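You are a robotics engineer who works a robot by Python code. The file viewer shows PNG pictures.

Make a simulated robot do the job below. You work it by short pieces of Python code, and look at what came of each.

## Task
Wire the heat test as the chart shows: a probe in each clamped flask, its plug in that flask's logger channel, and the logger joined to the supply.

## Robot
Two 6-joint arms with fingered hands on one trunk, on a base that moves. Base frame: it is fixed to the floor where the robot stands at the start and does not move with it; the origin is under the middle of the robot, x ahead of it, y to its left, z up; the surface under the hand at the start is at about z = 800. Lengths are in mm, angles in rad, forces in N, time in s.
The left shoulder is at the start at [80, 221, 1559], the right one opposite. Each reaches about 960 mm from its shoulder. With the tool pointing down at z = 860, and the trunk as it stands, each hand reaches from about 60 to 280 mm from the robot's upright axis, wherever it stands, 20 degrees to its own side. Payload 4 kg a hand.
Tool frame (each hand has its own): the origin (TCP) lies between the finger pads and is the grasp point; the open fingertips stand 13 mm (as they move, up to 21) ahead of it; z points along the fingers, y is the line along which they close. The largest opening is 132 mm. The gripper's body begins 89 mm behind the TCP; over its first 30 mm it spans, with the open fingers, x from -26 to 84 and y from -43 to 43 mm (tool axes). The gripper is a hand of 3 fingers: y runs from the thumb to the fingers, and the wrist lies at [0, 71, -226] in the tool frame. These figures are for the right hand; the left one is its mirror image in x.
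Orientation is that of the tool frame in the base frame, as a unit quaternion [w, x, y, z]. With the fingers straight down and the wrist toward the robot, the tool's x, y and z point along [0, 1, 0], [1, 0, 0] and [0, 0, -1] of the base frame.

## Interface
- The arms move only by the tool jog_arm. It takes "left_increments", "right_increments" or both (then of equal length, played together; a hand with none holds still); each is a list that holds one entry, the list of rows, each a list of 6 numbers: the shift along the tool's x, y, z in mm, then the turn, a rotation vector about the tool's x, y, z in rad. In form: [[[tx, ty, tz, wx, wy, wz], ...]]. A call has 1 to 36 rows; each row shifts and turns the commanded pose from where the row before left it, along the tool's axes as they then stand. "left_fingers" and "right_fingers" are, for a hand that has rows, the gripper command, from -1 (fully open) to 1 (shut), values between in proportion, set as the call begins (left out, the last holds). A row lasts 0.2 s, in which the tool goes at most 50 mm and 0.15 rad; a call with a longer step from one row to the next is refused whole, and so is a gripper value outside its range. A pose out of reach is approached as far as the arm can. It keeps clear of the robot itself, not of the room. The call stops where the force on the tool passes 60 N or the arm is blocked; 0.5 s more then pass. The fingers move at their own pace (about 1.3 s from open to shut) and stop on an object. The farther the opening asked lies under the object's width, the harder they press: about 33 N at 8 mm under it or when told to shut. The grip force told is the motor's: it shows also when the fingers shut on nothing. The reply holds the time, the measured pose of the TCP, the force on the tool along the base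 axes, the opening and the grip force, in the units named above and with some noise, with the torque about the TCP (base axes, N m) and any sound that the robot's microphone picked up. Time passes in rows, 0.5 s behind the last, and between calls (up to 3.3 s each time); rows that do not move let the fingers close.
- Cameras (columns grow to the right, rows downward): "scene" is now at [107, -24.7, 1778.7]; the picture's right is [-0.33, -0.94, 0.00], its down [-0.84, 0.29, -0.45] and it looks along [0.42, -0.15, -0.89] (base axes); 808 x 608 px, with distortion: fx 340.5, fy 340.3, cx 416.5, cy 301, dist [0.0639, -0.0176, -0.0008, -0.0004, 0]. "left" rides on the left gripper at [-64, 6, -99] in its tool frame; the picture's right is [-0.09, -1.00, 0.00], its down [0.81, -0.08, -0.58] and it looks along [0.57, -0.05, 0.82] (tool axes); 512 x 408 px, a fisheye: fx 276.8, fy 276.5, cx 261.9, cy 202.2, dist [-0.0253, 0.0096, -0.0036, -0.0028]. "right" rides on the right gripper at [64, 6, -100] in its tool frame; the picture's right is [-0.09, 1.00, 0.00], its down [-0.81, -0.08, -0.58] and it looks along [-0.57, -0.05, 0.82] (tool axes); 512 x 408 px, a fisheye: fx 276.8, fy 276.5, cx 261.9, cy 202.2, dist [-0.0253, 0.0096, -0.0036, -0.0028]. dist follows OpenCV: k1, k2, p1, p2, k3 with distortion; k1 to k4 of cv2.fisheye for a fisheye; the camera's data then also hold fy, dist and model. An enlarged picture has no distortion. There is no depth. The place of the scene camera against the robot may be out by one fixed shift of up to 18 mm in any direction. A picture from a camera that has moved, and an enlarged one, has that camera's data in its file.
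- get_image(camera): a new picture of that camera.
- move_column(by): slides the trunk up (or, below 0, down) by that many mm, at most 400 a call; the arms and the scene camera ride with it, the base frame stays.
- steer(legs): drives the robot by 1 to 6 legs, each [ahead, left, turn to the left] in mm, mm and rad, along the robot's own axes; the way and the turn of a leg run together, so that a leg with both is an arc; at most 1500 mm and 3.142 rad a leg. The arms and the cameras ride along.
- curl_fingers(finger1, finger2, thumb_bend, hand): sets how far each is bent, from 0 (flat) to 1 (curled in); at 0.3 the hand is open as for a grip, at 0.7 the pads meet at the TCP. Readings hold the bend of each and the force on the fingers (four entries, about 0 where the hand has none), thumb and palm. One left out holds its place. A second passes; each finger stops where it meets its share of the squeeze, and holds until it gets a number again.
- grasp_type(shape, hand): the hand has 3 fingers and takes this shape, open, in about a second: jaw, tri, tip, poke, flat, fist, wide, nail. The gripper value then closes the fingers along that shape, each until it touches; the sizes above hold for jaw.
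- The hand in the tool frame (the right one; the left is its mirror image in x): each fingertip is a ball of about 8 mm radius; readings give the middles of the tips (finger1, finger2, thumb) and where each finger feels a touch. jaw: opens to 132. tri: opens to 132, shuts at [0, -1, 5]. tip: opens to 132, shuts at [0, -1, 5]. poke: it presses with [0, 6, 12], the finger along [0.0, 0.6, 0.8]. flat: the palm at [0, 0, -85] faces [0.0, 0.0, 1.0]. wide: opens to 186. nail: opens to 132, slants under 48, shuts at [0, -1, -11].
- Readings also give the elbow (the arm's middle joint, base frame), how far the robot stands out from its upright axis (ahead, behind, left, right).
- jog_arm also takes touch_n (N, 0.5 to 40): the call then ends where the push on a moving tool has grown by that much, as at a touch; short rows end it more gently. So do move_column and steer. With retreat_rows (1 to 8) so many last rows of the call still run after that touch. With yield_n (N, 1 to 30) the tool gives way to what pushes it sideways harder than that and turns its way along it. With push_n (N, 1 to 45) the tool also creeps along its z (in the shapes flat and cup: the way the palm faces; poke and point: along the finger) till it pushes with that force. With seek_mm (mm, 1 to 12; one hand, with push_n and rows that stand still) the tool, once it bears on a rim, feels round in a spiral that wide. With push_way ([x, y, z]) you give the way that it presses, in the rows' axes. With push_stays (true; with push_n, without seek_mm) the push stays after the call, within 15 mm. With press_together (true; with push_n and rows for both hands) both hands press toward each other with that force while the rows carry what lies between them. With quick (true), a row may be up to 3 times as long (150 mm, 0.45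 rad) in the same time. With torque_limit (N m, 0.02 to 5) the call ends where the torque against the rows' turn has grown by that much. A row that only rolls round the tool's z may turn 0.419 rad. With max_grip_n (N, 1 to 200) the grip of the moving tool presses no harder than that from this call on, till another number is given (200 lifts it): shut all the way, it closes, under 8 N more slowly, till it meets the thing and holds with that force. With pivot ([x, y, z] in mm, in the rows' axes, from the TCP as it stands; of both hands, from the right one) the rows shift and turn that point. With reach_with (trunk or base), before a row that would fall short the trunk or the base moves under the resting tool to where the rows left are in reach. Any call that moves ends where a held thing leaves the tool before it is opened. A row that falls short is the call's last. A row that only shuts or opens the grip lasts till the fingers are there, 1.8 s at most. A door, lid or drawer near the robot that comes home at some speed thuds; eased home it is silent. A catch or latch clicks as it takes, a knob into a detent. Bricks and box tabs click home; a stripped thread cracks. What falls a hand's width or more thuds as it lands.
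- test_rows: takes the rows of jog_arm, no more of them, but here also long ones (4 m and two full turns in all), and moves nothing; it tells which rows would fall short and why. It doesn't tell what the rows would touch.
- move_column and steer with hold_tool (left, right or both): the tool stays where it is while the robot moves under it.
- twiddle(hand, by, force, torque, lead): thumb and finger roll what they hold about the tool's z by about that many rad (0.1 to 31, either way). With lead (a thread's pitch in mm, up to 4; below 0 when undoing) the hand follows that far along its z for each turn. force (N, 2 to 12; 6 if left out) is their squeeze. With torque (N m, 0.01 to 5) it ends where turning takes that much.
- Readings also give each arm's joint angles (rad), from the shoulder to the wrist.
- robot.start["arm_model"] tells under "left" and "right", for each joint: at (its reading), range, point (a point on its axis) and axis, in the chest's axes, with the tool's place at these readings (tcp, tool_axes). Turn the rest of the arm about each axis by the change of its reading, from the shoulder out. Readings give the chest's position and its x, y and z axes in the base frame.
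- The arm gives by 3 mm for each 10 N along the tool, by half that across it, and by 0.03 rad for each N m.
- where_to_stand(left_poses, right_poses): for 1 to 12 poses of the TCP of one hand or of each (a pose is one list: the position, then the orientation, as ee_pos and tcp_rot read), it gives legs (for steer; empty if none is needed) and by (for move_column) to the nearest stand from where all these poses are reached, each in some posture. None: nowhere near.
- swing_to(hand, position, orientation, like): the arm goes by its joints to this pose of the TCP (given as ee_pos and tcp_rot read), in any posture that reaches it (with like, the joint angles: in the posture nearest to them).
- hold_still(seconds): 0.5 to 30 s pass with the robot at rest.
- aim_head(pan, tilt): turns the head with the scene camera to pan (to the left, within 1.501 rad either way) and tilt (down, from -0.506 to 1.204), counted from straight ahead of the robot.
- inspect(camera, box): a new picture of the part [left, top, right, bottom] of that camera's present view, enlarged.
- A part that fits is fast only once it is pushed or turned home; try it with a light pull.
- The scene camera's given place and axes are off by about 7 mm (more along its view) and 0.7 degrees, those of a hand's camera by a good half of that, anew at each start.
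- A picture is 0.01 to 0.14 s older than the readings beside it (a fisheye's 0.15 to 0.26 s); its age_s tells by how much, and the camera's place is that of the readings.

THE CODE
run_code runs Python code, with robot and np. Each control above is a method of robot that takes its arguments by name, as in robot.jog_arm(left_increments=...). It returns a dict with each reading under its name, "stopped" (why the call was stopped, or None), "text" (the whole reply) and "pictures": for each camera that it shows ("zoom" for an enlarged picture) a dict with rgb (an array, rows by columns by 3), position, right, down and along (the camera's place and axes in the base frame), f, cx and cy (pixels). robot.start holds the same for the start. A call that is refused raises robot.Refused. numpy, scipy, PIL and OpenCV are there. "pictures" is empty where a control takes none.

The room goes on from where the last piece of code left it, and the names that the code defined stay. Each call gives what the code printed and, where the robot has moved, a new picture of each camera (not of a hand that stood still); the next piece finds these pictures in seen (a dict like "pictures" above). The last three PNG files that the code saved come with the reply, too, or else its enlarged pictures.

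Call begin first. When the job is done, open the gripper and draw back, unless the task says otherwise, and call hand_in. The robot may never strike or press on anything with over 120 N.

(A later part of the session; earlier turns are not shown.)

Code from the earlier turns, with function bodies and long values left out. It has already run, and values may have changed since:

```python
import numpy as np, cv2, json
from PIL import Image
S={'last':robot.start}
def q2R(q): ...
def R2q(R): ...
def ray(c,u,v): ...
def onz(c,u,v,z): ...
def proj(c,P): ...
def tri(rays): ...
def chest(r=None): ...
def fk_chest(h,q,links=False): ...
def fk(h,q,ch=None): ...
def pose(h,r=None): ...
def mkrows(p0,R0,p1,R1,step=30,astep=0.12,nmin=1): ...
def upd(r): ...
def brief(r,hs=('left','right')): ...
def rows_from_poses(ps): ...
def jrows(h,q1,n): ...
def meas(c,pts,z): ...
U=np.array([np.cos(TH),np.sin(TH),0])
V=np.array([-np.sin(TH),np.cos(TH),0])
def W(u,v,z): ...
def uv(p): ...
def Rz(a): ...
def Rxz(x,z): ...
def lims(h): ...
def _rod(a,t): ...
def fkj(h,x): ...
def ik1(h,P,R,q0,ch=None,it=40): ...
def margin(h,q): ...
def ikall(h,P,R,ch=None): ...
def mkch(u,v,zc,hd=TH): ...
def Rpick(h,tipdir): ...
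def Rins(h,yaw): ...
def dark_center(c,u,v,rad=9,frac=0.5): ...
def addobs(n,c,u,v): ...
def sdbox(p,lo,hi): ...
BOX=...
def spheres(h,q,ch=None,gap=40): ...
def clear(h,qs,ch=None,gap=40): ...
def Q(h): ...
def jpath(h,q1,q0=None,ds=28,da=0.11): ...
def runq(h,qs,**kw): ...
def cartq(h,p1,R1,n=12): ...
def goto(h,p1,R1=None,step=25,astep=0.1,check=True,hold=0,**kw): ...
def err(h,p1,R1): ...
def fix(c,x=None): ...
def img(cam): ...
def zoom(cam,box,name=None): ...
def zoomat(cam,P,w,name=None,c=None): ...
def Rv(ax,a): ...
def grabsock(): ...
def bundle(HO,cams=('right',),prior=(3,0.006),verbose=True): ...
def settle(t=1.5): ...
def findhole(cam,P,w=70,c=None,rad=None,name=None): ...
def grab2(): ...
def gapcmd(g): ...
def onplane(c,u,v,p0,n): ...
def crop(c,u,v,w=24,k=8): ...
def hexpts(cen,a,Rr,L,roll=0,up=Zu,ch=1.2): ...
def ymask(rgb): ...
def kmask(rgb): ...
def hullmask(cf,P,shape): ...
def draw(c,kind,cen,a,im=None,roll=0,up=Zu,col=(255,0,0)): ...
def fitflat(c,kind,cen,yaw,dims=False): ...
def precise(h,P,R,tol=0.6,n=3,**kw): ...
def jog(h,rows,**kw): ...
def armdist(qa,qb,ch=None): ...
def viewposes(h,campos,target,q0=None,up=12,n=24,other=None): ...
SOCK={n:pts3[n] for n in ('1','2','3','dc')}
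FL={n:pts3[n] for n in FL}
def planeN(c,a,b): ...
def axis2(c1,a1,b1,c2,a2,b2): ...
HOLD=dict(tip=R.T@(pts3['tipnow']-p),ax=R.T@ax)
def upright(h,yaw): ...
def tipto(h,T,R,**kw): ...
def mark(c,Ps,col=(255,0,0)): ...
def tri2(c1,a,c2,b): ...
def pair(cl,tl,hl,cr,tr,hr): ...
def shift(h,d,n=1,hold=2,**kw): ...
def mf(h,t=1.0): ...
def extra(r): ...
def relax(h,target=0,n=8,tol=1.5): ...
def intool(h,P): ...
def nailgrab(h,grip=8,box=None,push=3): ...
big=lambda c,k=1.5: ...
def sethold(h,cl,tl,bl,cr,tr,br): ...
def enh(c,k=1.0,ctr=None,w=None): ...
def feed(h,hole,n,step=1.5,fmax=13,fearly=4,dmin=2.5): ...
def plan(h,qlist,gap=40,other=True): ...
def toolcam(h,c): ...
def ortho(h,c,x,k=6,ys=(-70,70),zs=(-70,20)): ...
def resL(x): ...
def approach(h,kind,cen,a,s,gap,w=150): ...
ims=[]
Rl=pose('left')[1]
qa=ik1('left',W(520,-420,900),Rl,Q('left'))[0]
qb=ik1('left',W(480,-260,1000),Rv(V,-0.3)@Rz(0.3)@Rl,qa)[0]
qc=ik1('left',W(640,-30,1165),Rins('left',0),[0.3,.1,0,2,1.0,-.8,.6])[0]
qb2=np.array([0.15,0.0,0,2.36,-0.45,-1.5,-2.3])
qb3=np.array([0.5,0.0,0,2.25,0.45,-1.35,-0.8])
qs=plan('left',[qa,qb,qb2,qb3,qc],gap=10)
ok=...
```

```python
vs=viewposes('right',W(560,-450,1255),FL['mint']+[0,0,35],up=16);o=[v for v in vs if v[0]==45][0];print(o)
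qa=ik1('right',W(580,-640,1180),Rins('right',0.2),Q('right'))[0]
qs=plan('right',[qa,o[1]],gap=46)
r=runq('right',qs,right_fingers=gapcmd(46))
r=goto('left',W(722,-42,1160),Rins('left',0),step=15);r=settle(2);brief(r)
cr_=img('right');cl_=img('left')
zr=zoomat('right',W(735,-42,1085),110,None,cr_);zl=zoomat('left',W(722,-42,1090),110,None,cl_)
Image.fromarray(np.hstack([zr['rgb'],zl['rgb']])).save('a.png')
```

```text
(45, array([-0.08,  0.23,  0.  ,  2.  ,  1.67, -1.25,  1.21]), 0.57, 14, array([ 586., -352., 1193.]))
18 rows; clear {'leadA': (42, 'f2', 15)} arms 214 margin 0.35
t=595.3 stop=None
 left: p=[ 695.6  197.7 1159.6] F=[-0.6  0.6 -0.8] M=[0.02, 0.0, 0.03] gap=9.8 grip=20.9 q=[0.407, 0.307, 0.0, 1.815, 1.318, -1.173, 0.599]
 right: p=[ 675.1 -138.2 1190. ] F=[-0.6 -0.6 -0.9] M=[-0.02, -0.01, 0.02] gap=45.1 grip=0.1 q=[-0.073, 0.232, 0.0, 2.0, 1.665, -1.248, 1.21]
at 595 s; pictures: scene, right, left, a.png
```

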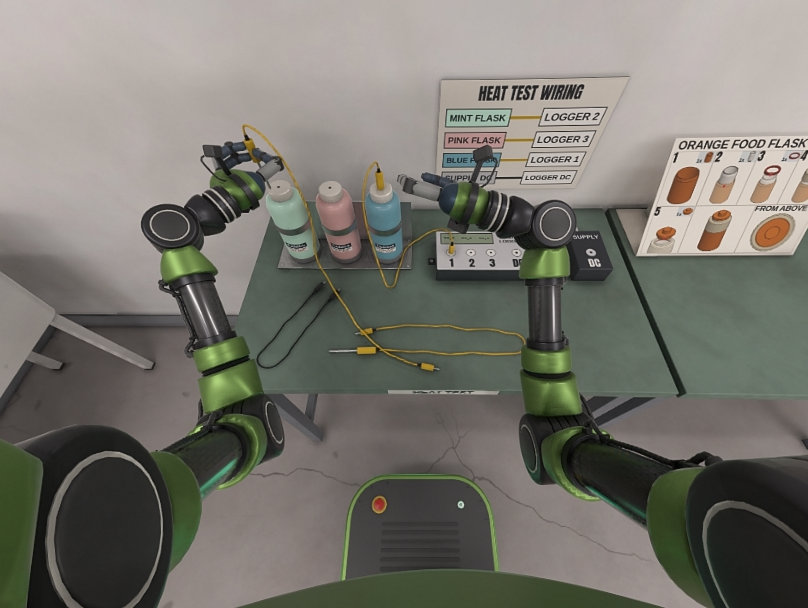

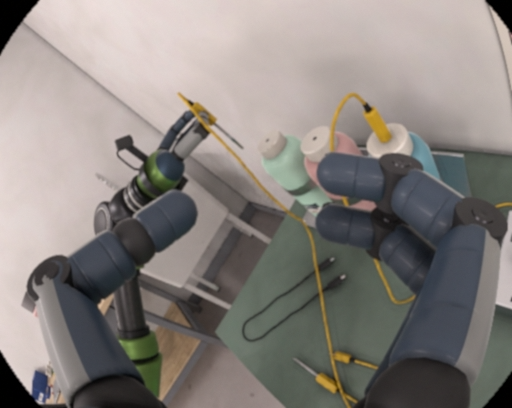

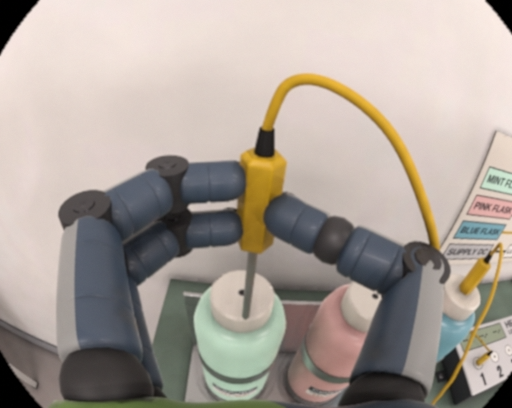

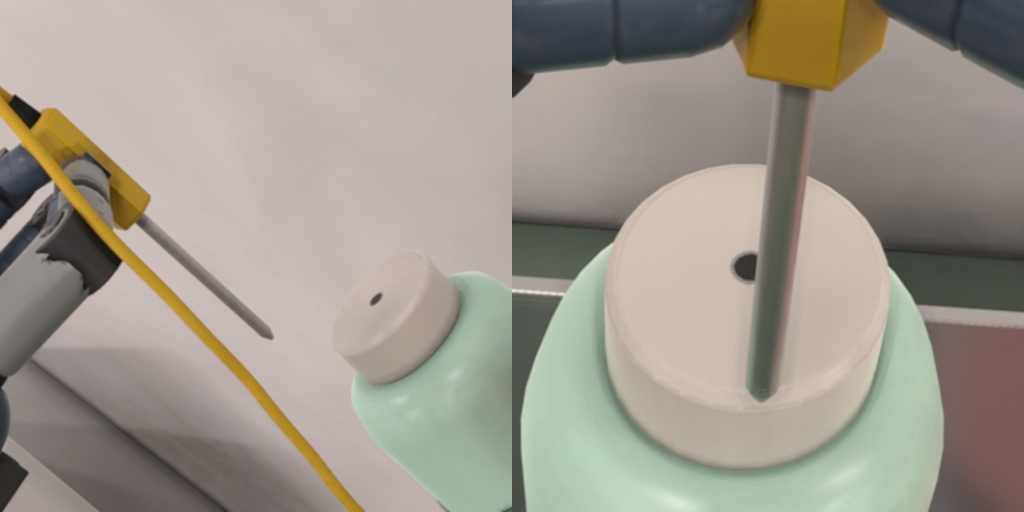

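```python
sethold('left',zr,(273,338),(142,220),zl,(249,402),(285,90))
H,e=tri2(zr,np.array(dark_center(zr,376,299,rad=12))+.5,zl,(237.5,267));print(uv(H),e)
Ri=upright('left',0);r=tipto('left',H+[0,0,9],Ri,step=10);r=settle(2)
p,R=pose('left');T=p+R@HOLD['tip'];print(uv(T-H))
zr=zoomat('right',H+[0,0,15],45);zl=zoomat('left',H+[0,0,12],55)
Image.fromarray(np.hstack([mark(zr,[T,H]),mark(zl,[T,H])])).save('a.png')
```

```text
tip [93.26  1.37 -7.27] [2.3 2.3] back [27.68  1.33 -8.07] [3.8 3.8] ax [100.     0.13   0.11] len 65.58692692931504
[ 758.85  -39.88 1036.49] [1.8865843652351846, 1.8865843652352556]
[-0.43 -2.04  8.15]
at 601 s; pictures: scene, left, a.png
```

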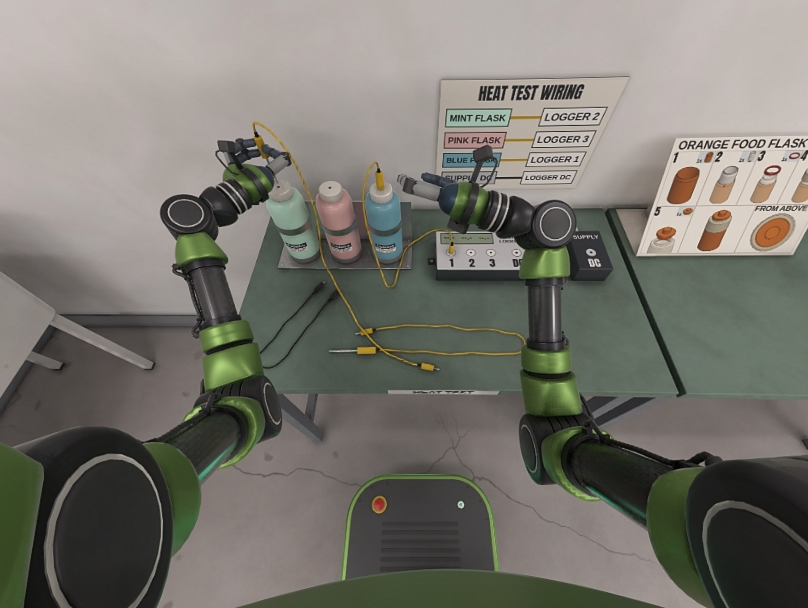

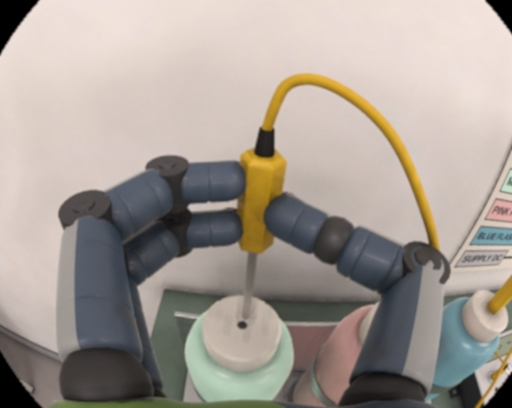

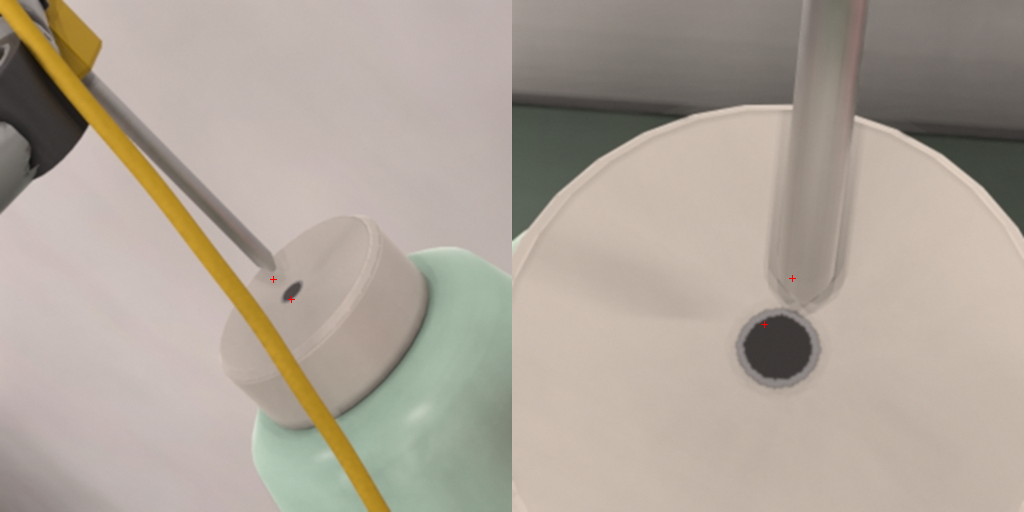

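```python
T,H2_=pair(zr,(275,271),np.array(dark_center(zr,292,291,rad=16))+.5,zl,(288,309),np.array(dark_center(zl,266,348,rad=50))+.5)
H=p+R@HOLD['tip']-(T-H2_)
r=shift('left',H2_-T+[0,0,4],3);r=settle(1.5);p,R=pose('left');print(uv(p+R@HOLD['tip']-H))
zr=zoomat('right',H+[0,0,8],30);zl=zoomat('left',H+[0,0,8],50)
Image.fromarray(np.hstack([zr['rgb'],zl['rgb']])).save('a.png')
```

```text
tip [ 757.75  -43.   1045.29] [2.1 2.1] hole [ 758.12  -41.46 1037.52] [1.7 1.7] tip-hole [-0.37 -1.54  7.77]
[0.08 1.27 5.07]
at 604 s; pictures: scene, left, a.png
```

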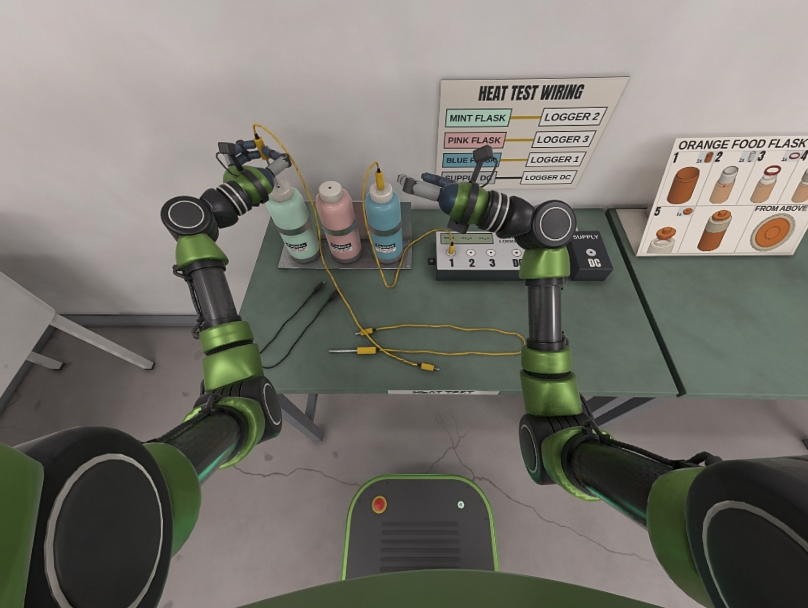

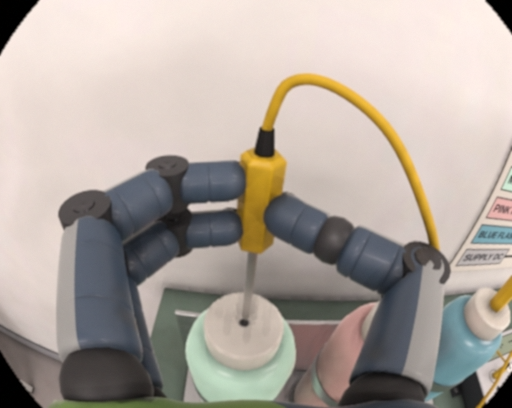

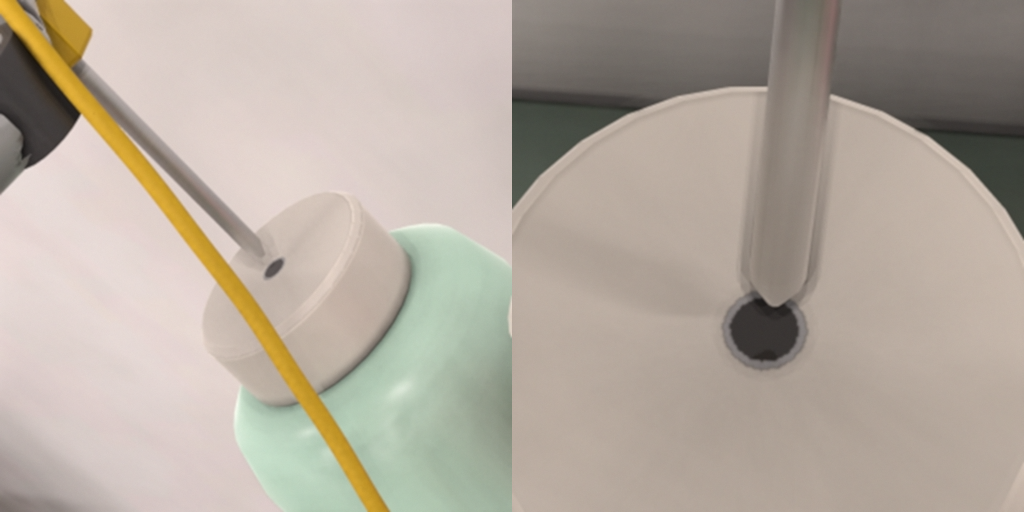

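```python
r=shift('left',W(0,0.5,0),1)
r=shift('left',W(0,0,-20),13,hold=0,touch_n=4);F=mf('left');p,R=pose('left');print(r['stopped'],F,uv(p+R@HOLD['tip']-H))
if not r['stopped']:
    feed('left',H,12,step=4.5,fmax=13)
    if S['last']['left_mean force'][2]<13: feed('left',H,10,step=2,fmax=13.5)
zr=zoomat('right',H+[0,0,15],50);zl=zoomat('left',H+[0,0,10],130)
Image.fromarray(np.hstack([zr['rgb'],zl['rgb']])).save('a.png')
```

```text
None [-0.25  0.34 -0.19] [ -0.95  -0.66 -13.81]
tip [ -0.7   -0.86 -19.11] F [-0.66  0.72  0.09] gap 9.8 [9.2, 9.9, 0.1, 0.0, 17.0, 0.1] []
tip [ -1.15   0.11 -23.21] F [-0.33  0.59 -0.1 ] gap 9.8 [9.1, 9.9, 0.1, 0.0, 17.4, 0.0] []
tip [ -0.54   1.33 -26.82] F [-0.31 -0.08  0.01] gap 9.8 [9.1, 9.9, 0.0, 0.0, 17.6, 0.1] []
tip [ -0.2    0.94 -30.72] F [-0.72 -0.06  3.36] gap 9.8 [9.3, 9.6, 0.0, 0.1, 17.6, 0.1] []
tip [ -1.11   0.9  -35.72] F [-0.01  0.27  2.21] gap 9.7 [9.0, 10.1, 0.0, 0.0, 17.1, 0.0] []
tip [ -0.5    1.37 -38.63] F [-0.41  0.03  6.37] gap 9.9 [8.8, 9.1, 0.0, 0.0, 17.2, 0.0] []
tip [ -1.77   0.08 -39.55] F [-0.21  0.25 10.18] gap 9.9 [8.7, 9.4, 0.0, 0.1, 16.9, 0.0] []
tip [ -0.71   0.7  -44.94] F [ 0.21 -0.03  7.9 ] gap 9.9 [8.8, 9.2, 0.0, 0.0, 17.5, 0.0] []
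tip [ -1.2    0.6  -50.84] F [-0.55  0.2   8.12] gap 9.9 [8.8, 9.5, 0.0, 0.0, 17.2, 0.0] []
tip [ -0.62   0.95 -53.15] F [-0.31  0.33  7.92] gap 9.9 [8.8, 9.5, 0.0, 0.0, 17.3, 0.0] []
tip [ -1.56   1.   -58.24] F [-0.07  0.1   7.51] gap 9.9 [8.8, 9.3, 0.1, 0.1, 17.5, 0.0] []
tip [ -0.95   0.72 -63.44] F [-0.66  1.16  7.61] gap 9.9 [8.8, 10.0, 0.0, 0.0, 17.4, 0.0] []
tip [ -0.96  -0.23 -65.34] F [0.01 0.96 7.84] gap 9.9 [8.8, 10.1, 0.0, 0.0, 17.3, 0.1] []
tip [ -0.98   0.54 -66.65] F [-0.21  1.1   8.01] gap 9.9 [8.8, 10.3, 0.0, 0.1, 17.3, 0.1] []
tip [ -0.92   0.18 -70.24] F [-0.58  0.79  7.72] gap 9.9 [8.8, 10.1, 0.0, 0.0, 17.4, 0.0] []
tip [ -0.76   0.34 -71.14] F [-0.16  1.12  8.57] gap 9.9 [8.8, 10.3, 0.0, 0.1, 17.3, 0.1] ['heard: snap']
tip [ -0.63   0.32 -71.15] F [-0.19  1.16 10.61] gap 9.9 [9.0, 10.2, 0.1, 0.1, 17.3, 0.0] []
tip [ -0.48   0.43 -71.36] F [-0.12  1.3  13.68] gap 9.9 [9.2, 10.5, 0.1, 0.0, 17.3, 0.1] []
at 633 s; pictures: scene, left, a.png
```

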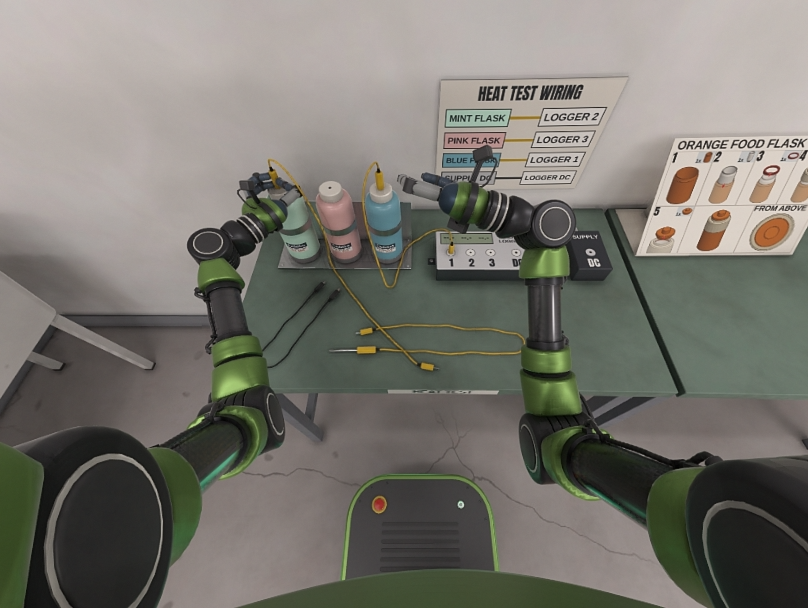

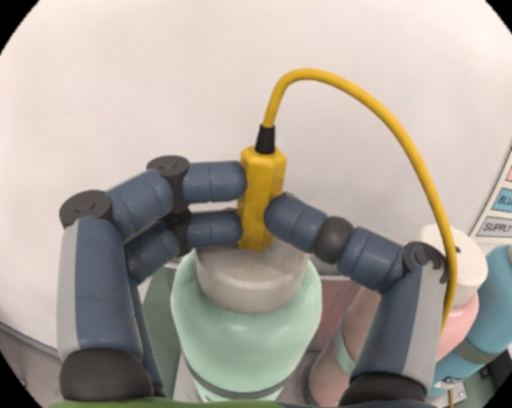

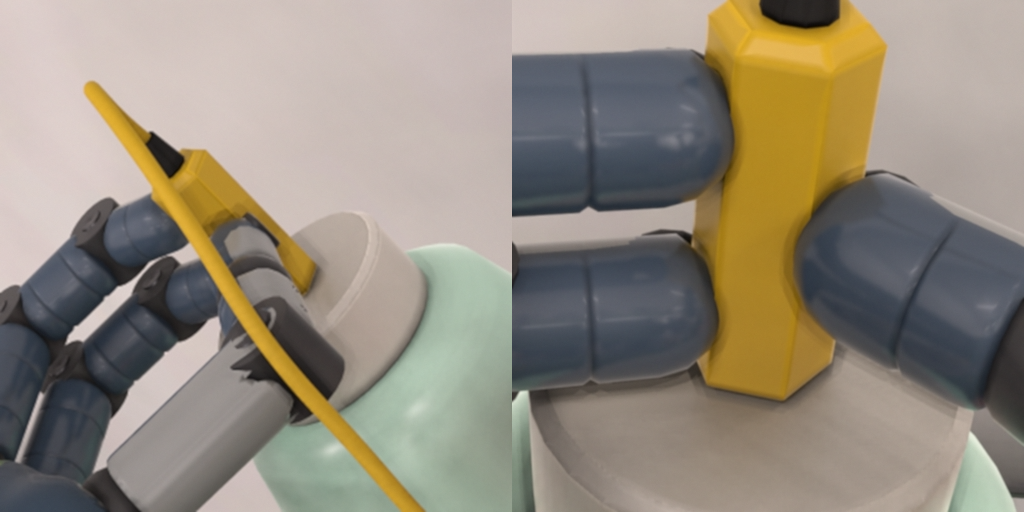

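```python
relax('left',-5);relax('left',0)
r=jog('left',[[0]*6]*6,left_fingers=gapcmd(38));print(extra(r))
r=shift('left',W(-32,0,4),5,hold=0,touch_n=4);print(r['stopped'])
r=shift('left',W(-45,35,0),6,hold=0,touch_n=4);print(r['stopped'])
r=shift('left',W(-40,80,0),6,hold=0);r=settle(1);brief(r,['left'])
qs=plan('right',[ik1('right',W(600,-700,1120),Rins('right',0.1),Q('right'))[0]],gap=46);r=runq('right',qs);r=settle(1)
zs=zoom('scene',[240,150,580,405],'b.png');zs2=zoom('scene',[320,280,480,400],'c.png')
```

```text
relax F [-0.5   0.48 -4.2 ] [ 765.27  -41.05 1059.3 ]
relax F [-0.16  0.52 -0.25] [ 765.37  -41.08 1059.4 ]
[]
None
None
t=649.3 stop=None
 left: p=[ 587.2  287.3 1064.5] F=[ 0.6 -0.6  0.6] M=[-0.01, 0.01, 0.03] gap=37.7 grip=0.1 q=[0.709, 0.234, 0.0, 1.628, 1.524, -1.41, 0.297]
14 rows; clear {'leadA': (33, 'f2', 2)} arms 323 margin 0.53
at 654 s; pictures: scene, right, left, b.png, c.png
```

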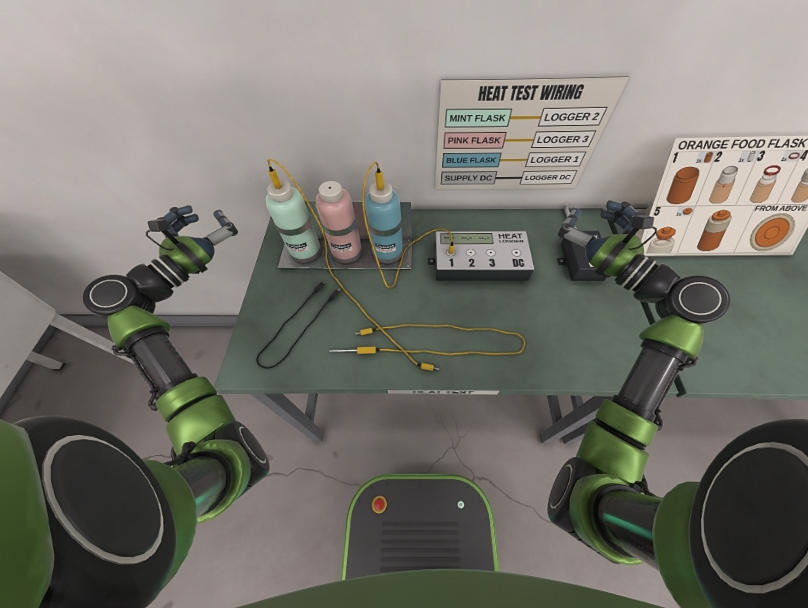

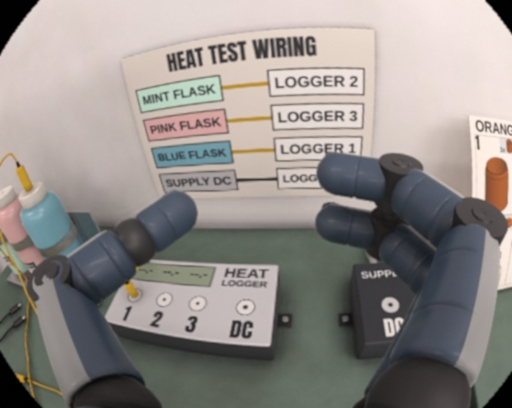

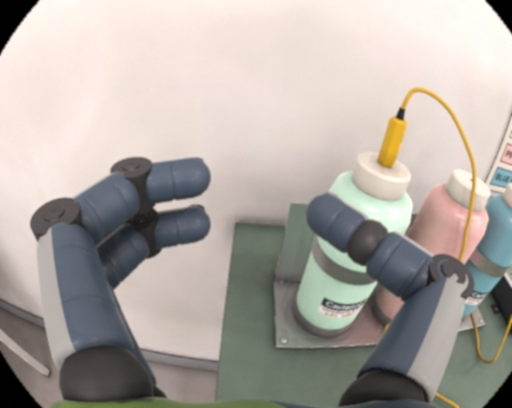

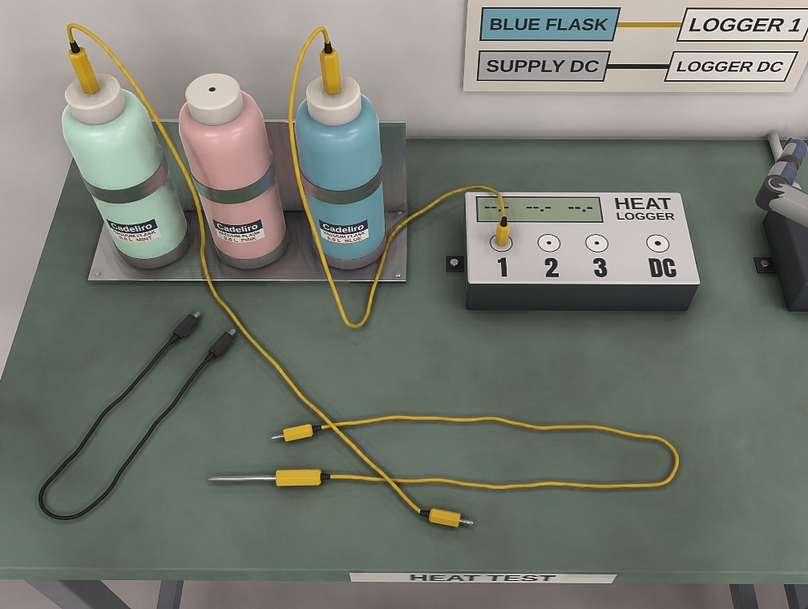

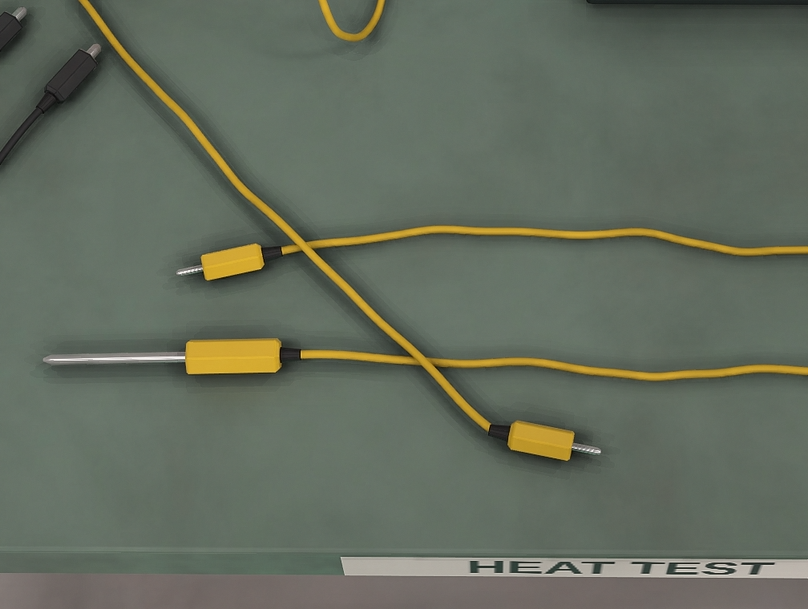

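```python
BOX['leadB']=([660,-170,797],[800,-20,1135])
cf=fix(zs2);cenPB,aPB=fitflat(zs2,'plug',onz(cf,541,441,803.5),np.radians(-99))
ru,rv=uv(np.r_[S['last']['robot x, y, heading'][:2],0])[:2]
for zc in (1500,1530,1560):
    ch=mkch(ru,rv,zc);o=[]
    for z_,pt in ((798,0),(840,0),(870,0),(900,0.3)):
        q,e=ik1('right',np.r_[cenPB[:2],z_],Rv(V,-pt)@Rpick('right',aPB),[0,.5,0,1,0.3,-1.5,0.2],ch);o.append((round(margin('right',q),2) if e<1 else None,q[[3,5]]))
    print(zc,o)
```

```text
plug cen [ 402.5  -393.88  803.54] yaw -101.3 R,L 7.55 30 misfit 0.07
1500 [(0.12, array([ 1.09, -1.89])), (-0.01, array([ 1.27, -2.02])), (-0.1, array([ 1.37, -2.1 ])), (0.03, array([ 1.71, -1.97]))]
1530 [(0.22, array([ 0.93, -1.79])), (0.08, array([ 1.14, -1.93])), (-0.01, array([ 1.27, -2.02])), (0.12, array([ 1.62, -1.89]))]
1560 [(0.35, array([ 0.72, -1.66])), (0.18, array([ 1.  , -1.83])), (0.08, array([ 1.14, -1.93])), (0.2, array([ 1.52, -1.81]))]
at 654 s; pictures: none, as the robot has not moved
```

```python
r=upd(robot.move_column(by=200));print(r['chest position'])
Rg=Rpick('right',aPB)
q2=ik1('right',np.r_[cenPB[:2],848],Rg,[0,.5,0,1,0.3,-1.5,0.2])[0]
q1=ik1('right',np.r_[cenPB[:2],930]+W(30,-30,0),Rv(V,-0.45)@Rg,q2)[0];print(q1,q2)
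qs=plan('right',[q1,q2],gap=46);print([uv(fk('right',q)[0]).round() for q in qs[::4]])
cl=clear('right',qs,gap=46)
if min([v[0] for v in cl.values()]+[99])>20:
    r=runq('right',qs);r=settle(2);brief(r,['right'])
    zp=zoomat('right',cenPB,150);cenPB,aPB=fitflat(zp,'plug',cenPB,np.radians(-101));Image.fromarray(draw(zp,'plug',cenPB,aPB)).save('a.png')
```

```text
[118.2, -357.5, 1558.4]
[-0.45 -0.04  0.    1.67  0.22 -1.78  0.65] [-0.44  0.24  0.    1.05  0.41 -1.86  0.64]
26 rows; clear {'table': (38, 'f1', 25)} arms 304 margin 0.15
[array([ 600., -699., 1318.]), array([ 613., -622., 1238.]), array([ 601., -548., 1156.]), array([ 564., -483., 1073.]), array([ 503., -438.,  992.]), array([ 432., -424.,  930.]), array([ 411., -399.,  857.])]
t=664.9 stop=None
 right: p=[ 514.5 -236.7  844.9] F=[ 0.   0.  -0.5] M=[0.0, -0.01, 0.01] gap=45.2 grip=0.0 q=[-0.44, 0.25, 0.0, 1.04, 0.405, -1.855, 0.639]
plug cen [ 398.9  -392.55  803.54] yaw -102.2 R,L 7.55 30 misfit 0.067
at 665 s; pictures: scene, right, left, a.png
```

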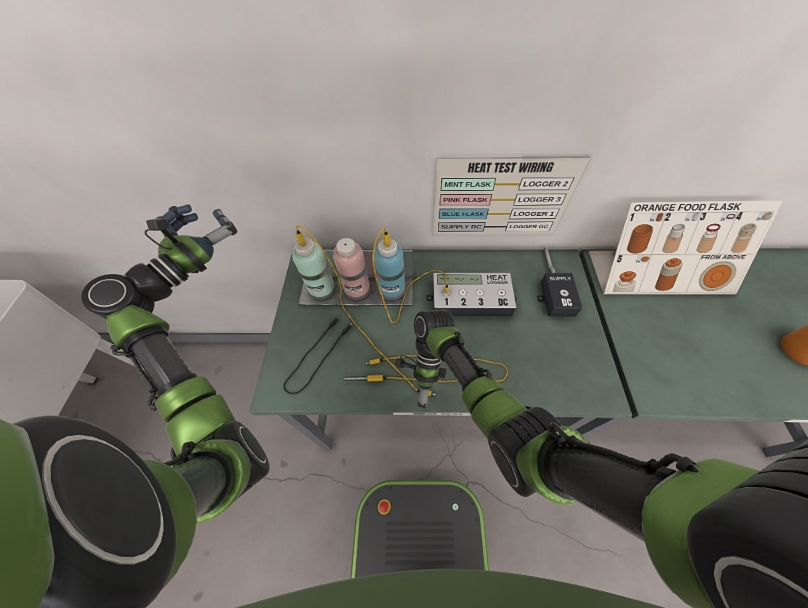

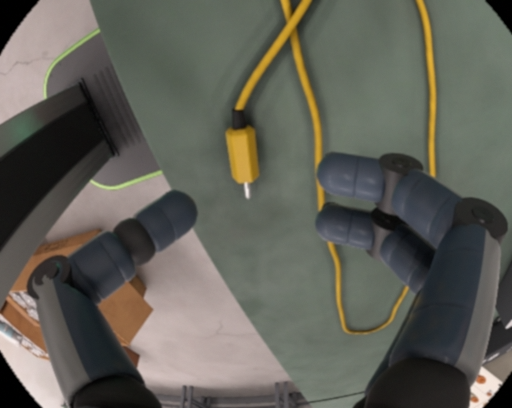

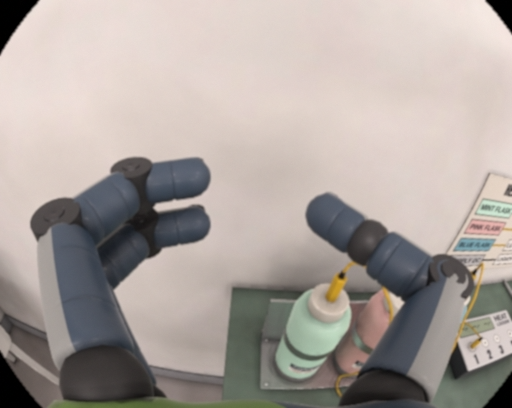

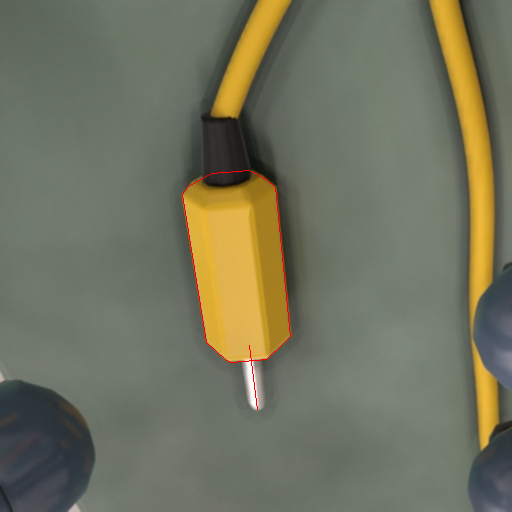

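```python
cenPB,aPB=approach('right','plug',cenPB,aPB,3.5,23)
nailgrab('right')
ims=[]
for g,t in ((12,2),(12,8)):
    r=jog('right',[[0]*6]*6,right_fingers=1.0,max_grip_n=g);r=settle(t);print(r['right_finger_gap'],r['right_gripper_force'],r['right_fingertips'],r['right_finger forces'],r.get('right_touch'))
    ims.append(zoom('right',[190,130,330,270])['rgb'])
Image.fromarray(np.hstack(ims)).save('b.png')
```

```text
plug cen [ 400.66 -394.27  803.54] yaw -102.0 R,L 7.55 30 misfit 0.083
in tool [-6.18  2.37 18.75] corr [-2.68  2.67  0.  ]
[-1.81 -0.54 17.16]
down [ 401.14 -392.31  798.3 ] [0.1, 0.1, 0.0, 0.0, 0.1, 0.0]
shut [ 402.35 -391.88  798.2 ] 10.3 4.5 [[12.7, 11.9, -10.6], [-11.7, 12.0, -11.2], [0.8, -13.3, -13.1]] [2.6, 2.7, 0.0, 0.0, 5.7, 0.1]
None
lift [ 403.23 -392.4   810.7 ] 7.4 7.9 [[12.4, 11.0, -10.9], [-12.8, 11.2, -11.1], [0.4, -11.8, -13.3]] [3.0, 3.4, 0.0, 0.0, 5.9, 0.0] [[10.9, 5.7, -5.1], [-9.7, 5.9, -4.6], [0.1, -5.9, -8.8]]
5.9 11.7 [[12.4, 11.0, -10.9], [-12.8, 11.2, -11.1], [-0.2, -12.2, -12.5]] [5.2, 5.1, 0.0, 0.1, 9.9, 0.0] [[11.3, 6.6, -3.8], [-11.3, 5.4, -4.0], [0.1, -5.9, -8.3]]
5.9 12.2 [[12.4, 11.0, -10.9], [-12.8, 11.2, -11.1], [-0.2, -12.2, -12.5]] [5.2, 5.2, 0.0, 0.0, 9.9, 0.1] [[11.1, 6.5, -3.6], [-11.8, 6.0, -4.5], [0.2, -5.6, -8.8]]
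at 695 s; pictures: scene, right, c.png, a.png, b.png
```

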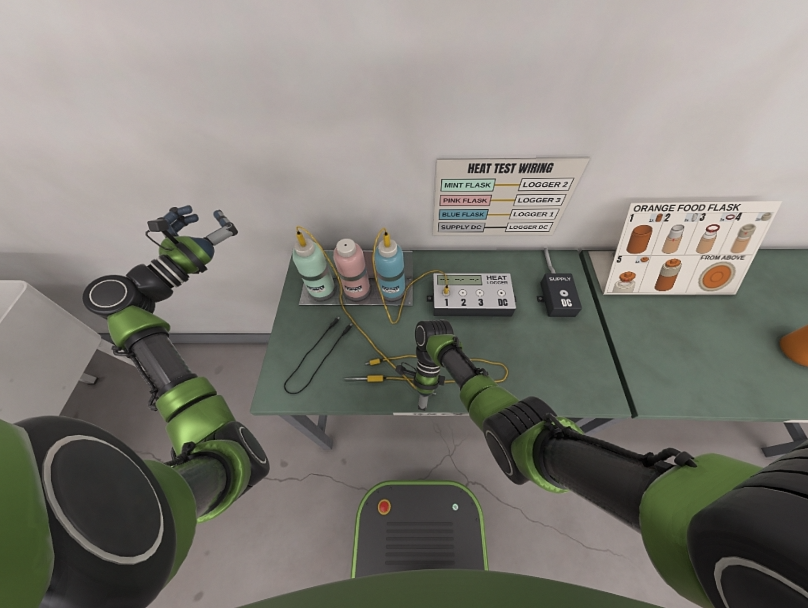

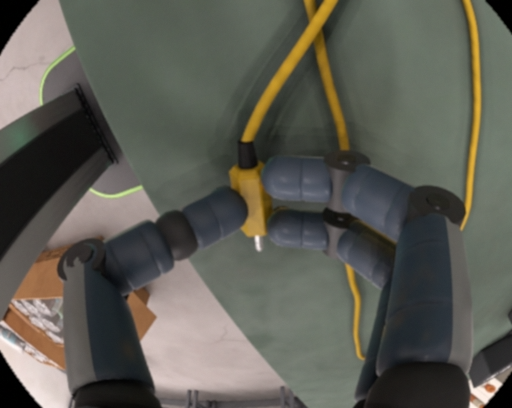

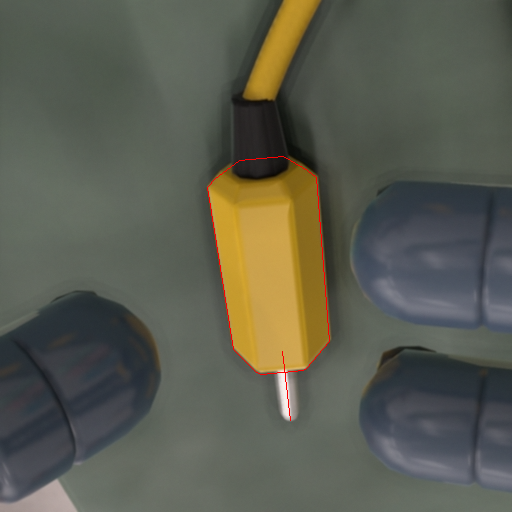

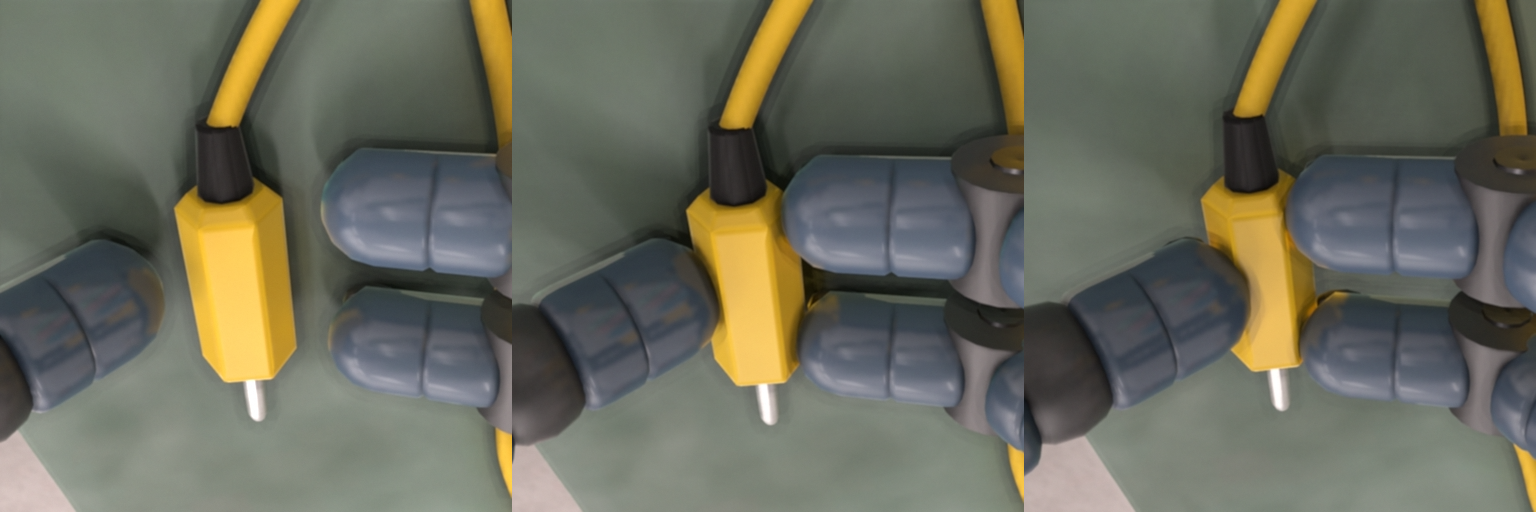

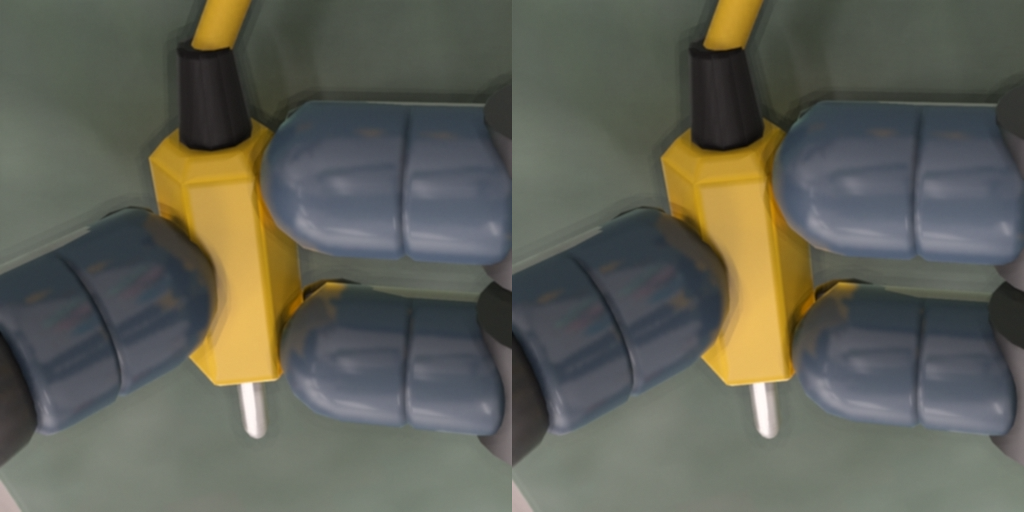

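```python
r=shift('right',W(0,0,35),4,hold=0)
p,R=pose('right');Rm=Rv(V,-0.5)@Rv(U,0.3)@Rz(-0.3)@R
r=goto('right',W(460,-390,930),Rm,step=14,astep=0.06);print(r['right_finger_gap'])
r=goto('right',W(620,-430,1050),Rins('right',0),step=14,astep=0.06);brief(r,['right'])
r=upd(robot.move_column(by=-200,hold_tool='right'));print(r['stopped'],r['chest position'],r['right_finger_gap'])
QLV=np.array([0.524,0.347,0,1.826,1.766,-1.234,1.862]);P,R,_=fk('left',QLV);QLV=ik1('left',P+W(-35,0,10),R,QLV)[0]
qa=ik1('left',W(590,60,1170),Rins('left',-0.2),Q('left'))[0]
qs=plan('left',[qa,QLV],gap=46)
```

```text
5.8
t=704.3 stop=None
 right: p=[ 725.9 -201.4 1049.7] F=[ 0.8  1.  -0.4] M=[0.0, 0.0, 0.01] gap=5.0 grip=12.1 q=[-0.29, -0.051, 0.0, 1.335, 2.157, -0.492, -0.642]
None [116.6, -356.5, 1359.2] 5.0
19 rows; clear {'flasks': (75, 'th', 0), 'leadB': (32, 'f2', 15)} arms 295 margin 0.33
at 708 s; pictures: scene, right, left
```

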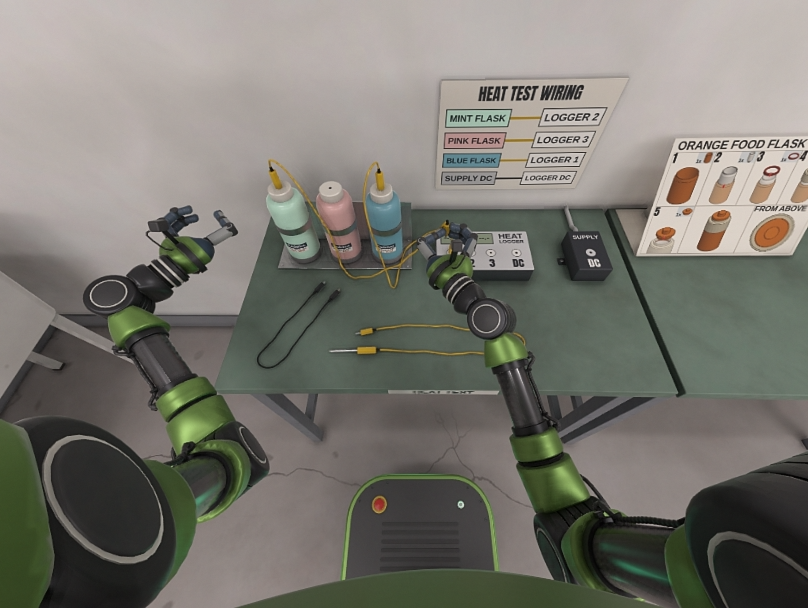

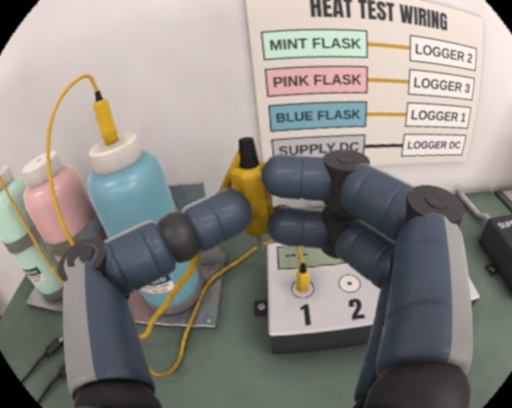

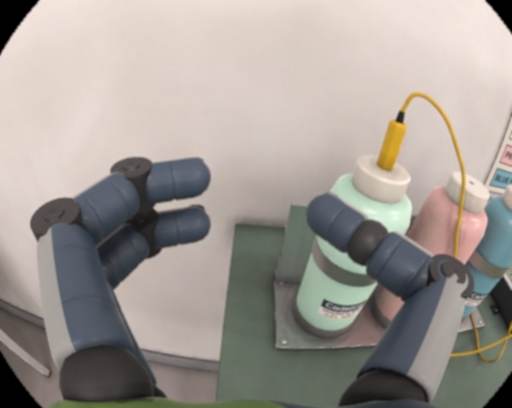

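```python
r=runq('left',qs,left_fingers=gapcmd(46));r=settle(2);print(r['right_finger_gap'],r['right_finger forces'],r['right_touch'])
p,R=pose('right');cl_=img('left')
zl=zoomat('left',p+R@[-5,0,-5],36,None,cl_);zr=zoomat('right',p+R@[-3,0,-5],140)
Image.fromarray(np.hstack([zl['rgb'],zr['rgb']])).save('a.png')
```

```text
5.0 [5.4, 5.5, 0.1, 0.0, 9.9, 0.0] [[10.6, 6.0, -4.4], [-10.8, 6.5, -4.9], [-0.4, -6.0, -7.4]]
at 714 s; pictures: scene, left, a.png
```

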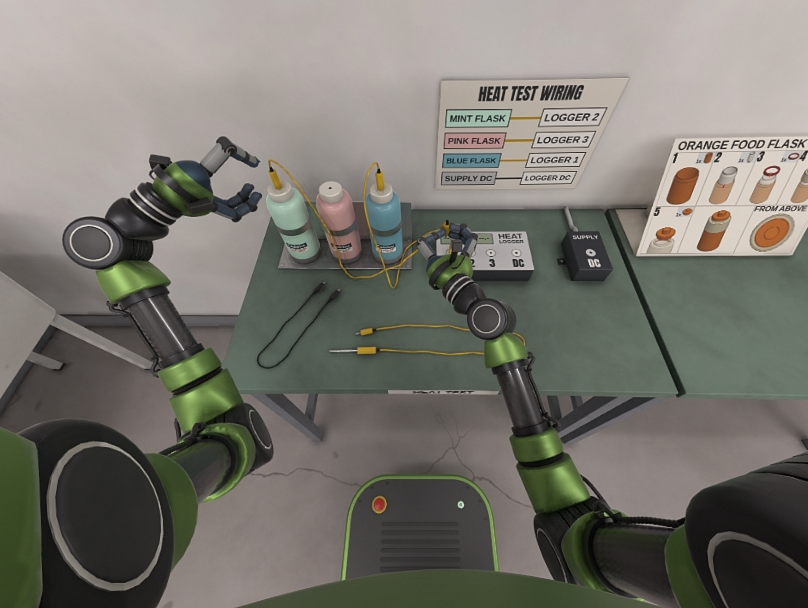

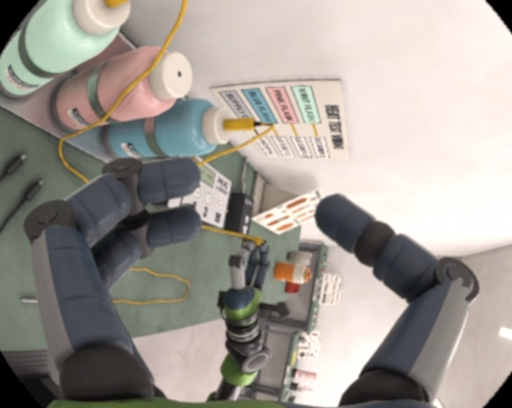

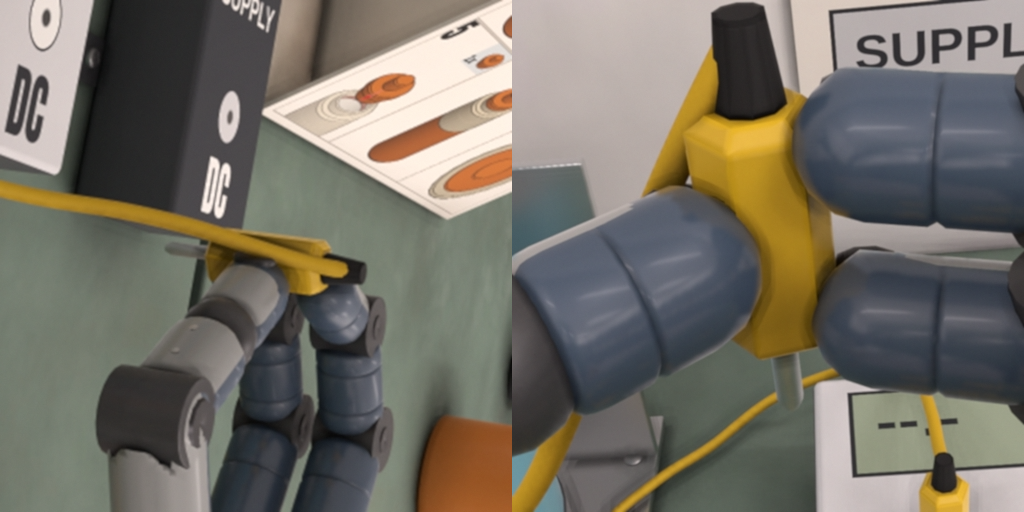

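```python
sethold('right',zl,(165,247),(364,273),zr,(280,408),(226,12))
r=jog('left',[[0]*6]*5,left_fingers=-1)
Ri=upright('right',0);print(uv(Ri[:,2]),uv(Ri[:,1]));Hs=SOCK['2']
r=goto('right',Hs+W(-15,-10,90)-Ri@HOLD['tip'],Ri,step=14)
r=goto('right',Hs+[0,0,35]-Ri@HOLD['tip'],Ri,step=8)
r=goto('right',Hs+[0,0,12]-Ri@HOLD['tip'],Ri,step=4,touch_n=3)
r=tipto('right',Hs+[0,0,8],Ri,step=6);r=settle(2);brief(r,['right'])
p,R=pose('right');cl_=img('left');T=p+R@HOLD['tip'];print(uv(T-Hs))
zl=zoomat('left',Hs+[0,0,15],40,None,cl_);zr=zoomat('right',Hs+[0,0,10],90)
Image.fromarray(np.hstack([mark(zl,[T,Hs]),mark(zr,[T,Hs])])).save('a.png')
```

```text
tip [-29.2   -0.4   -5.31] [1.8 1.8] back [24.72 -0.21 -5.98] [1.4 1.4] ax [-100.      0.06   -0.03] len 53.92960659599583
[ 1. -0.  0.] [ 0. -1. -0.]
t=726.3 stop=None
 right: p=[ 849.4 -250.1  890.9] F=[ 0.7 -0.2 -0.9] M=[0.02, -0.01, 0.03] gap=5.0 grip=12.3 q=[-0.023, 0.148, 0.0, 1.225, 1.808, -0.698, -0.305]
[-0.56  0.77  7.64]
at 726 s; pictures: scene, right, left, a.png
```

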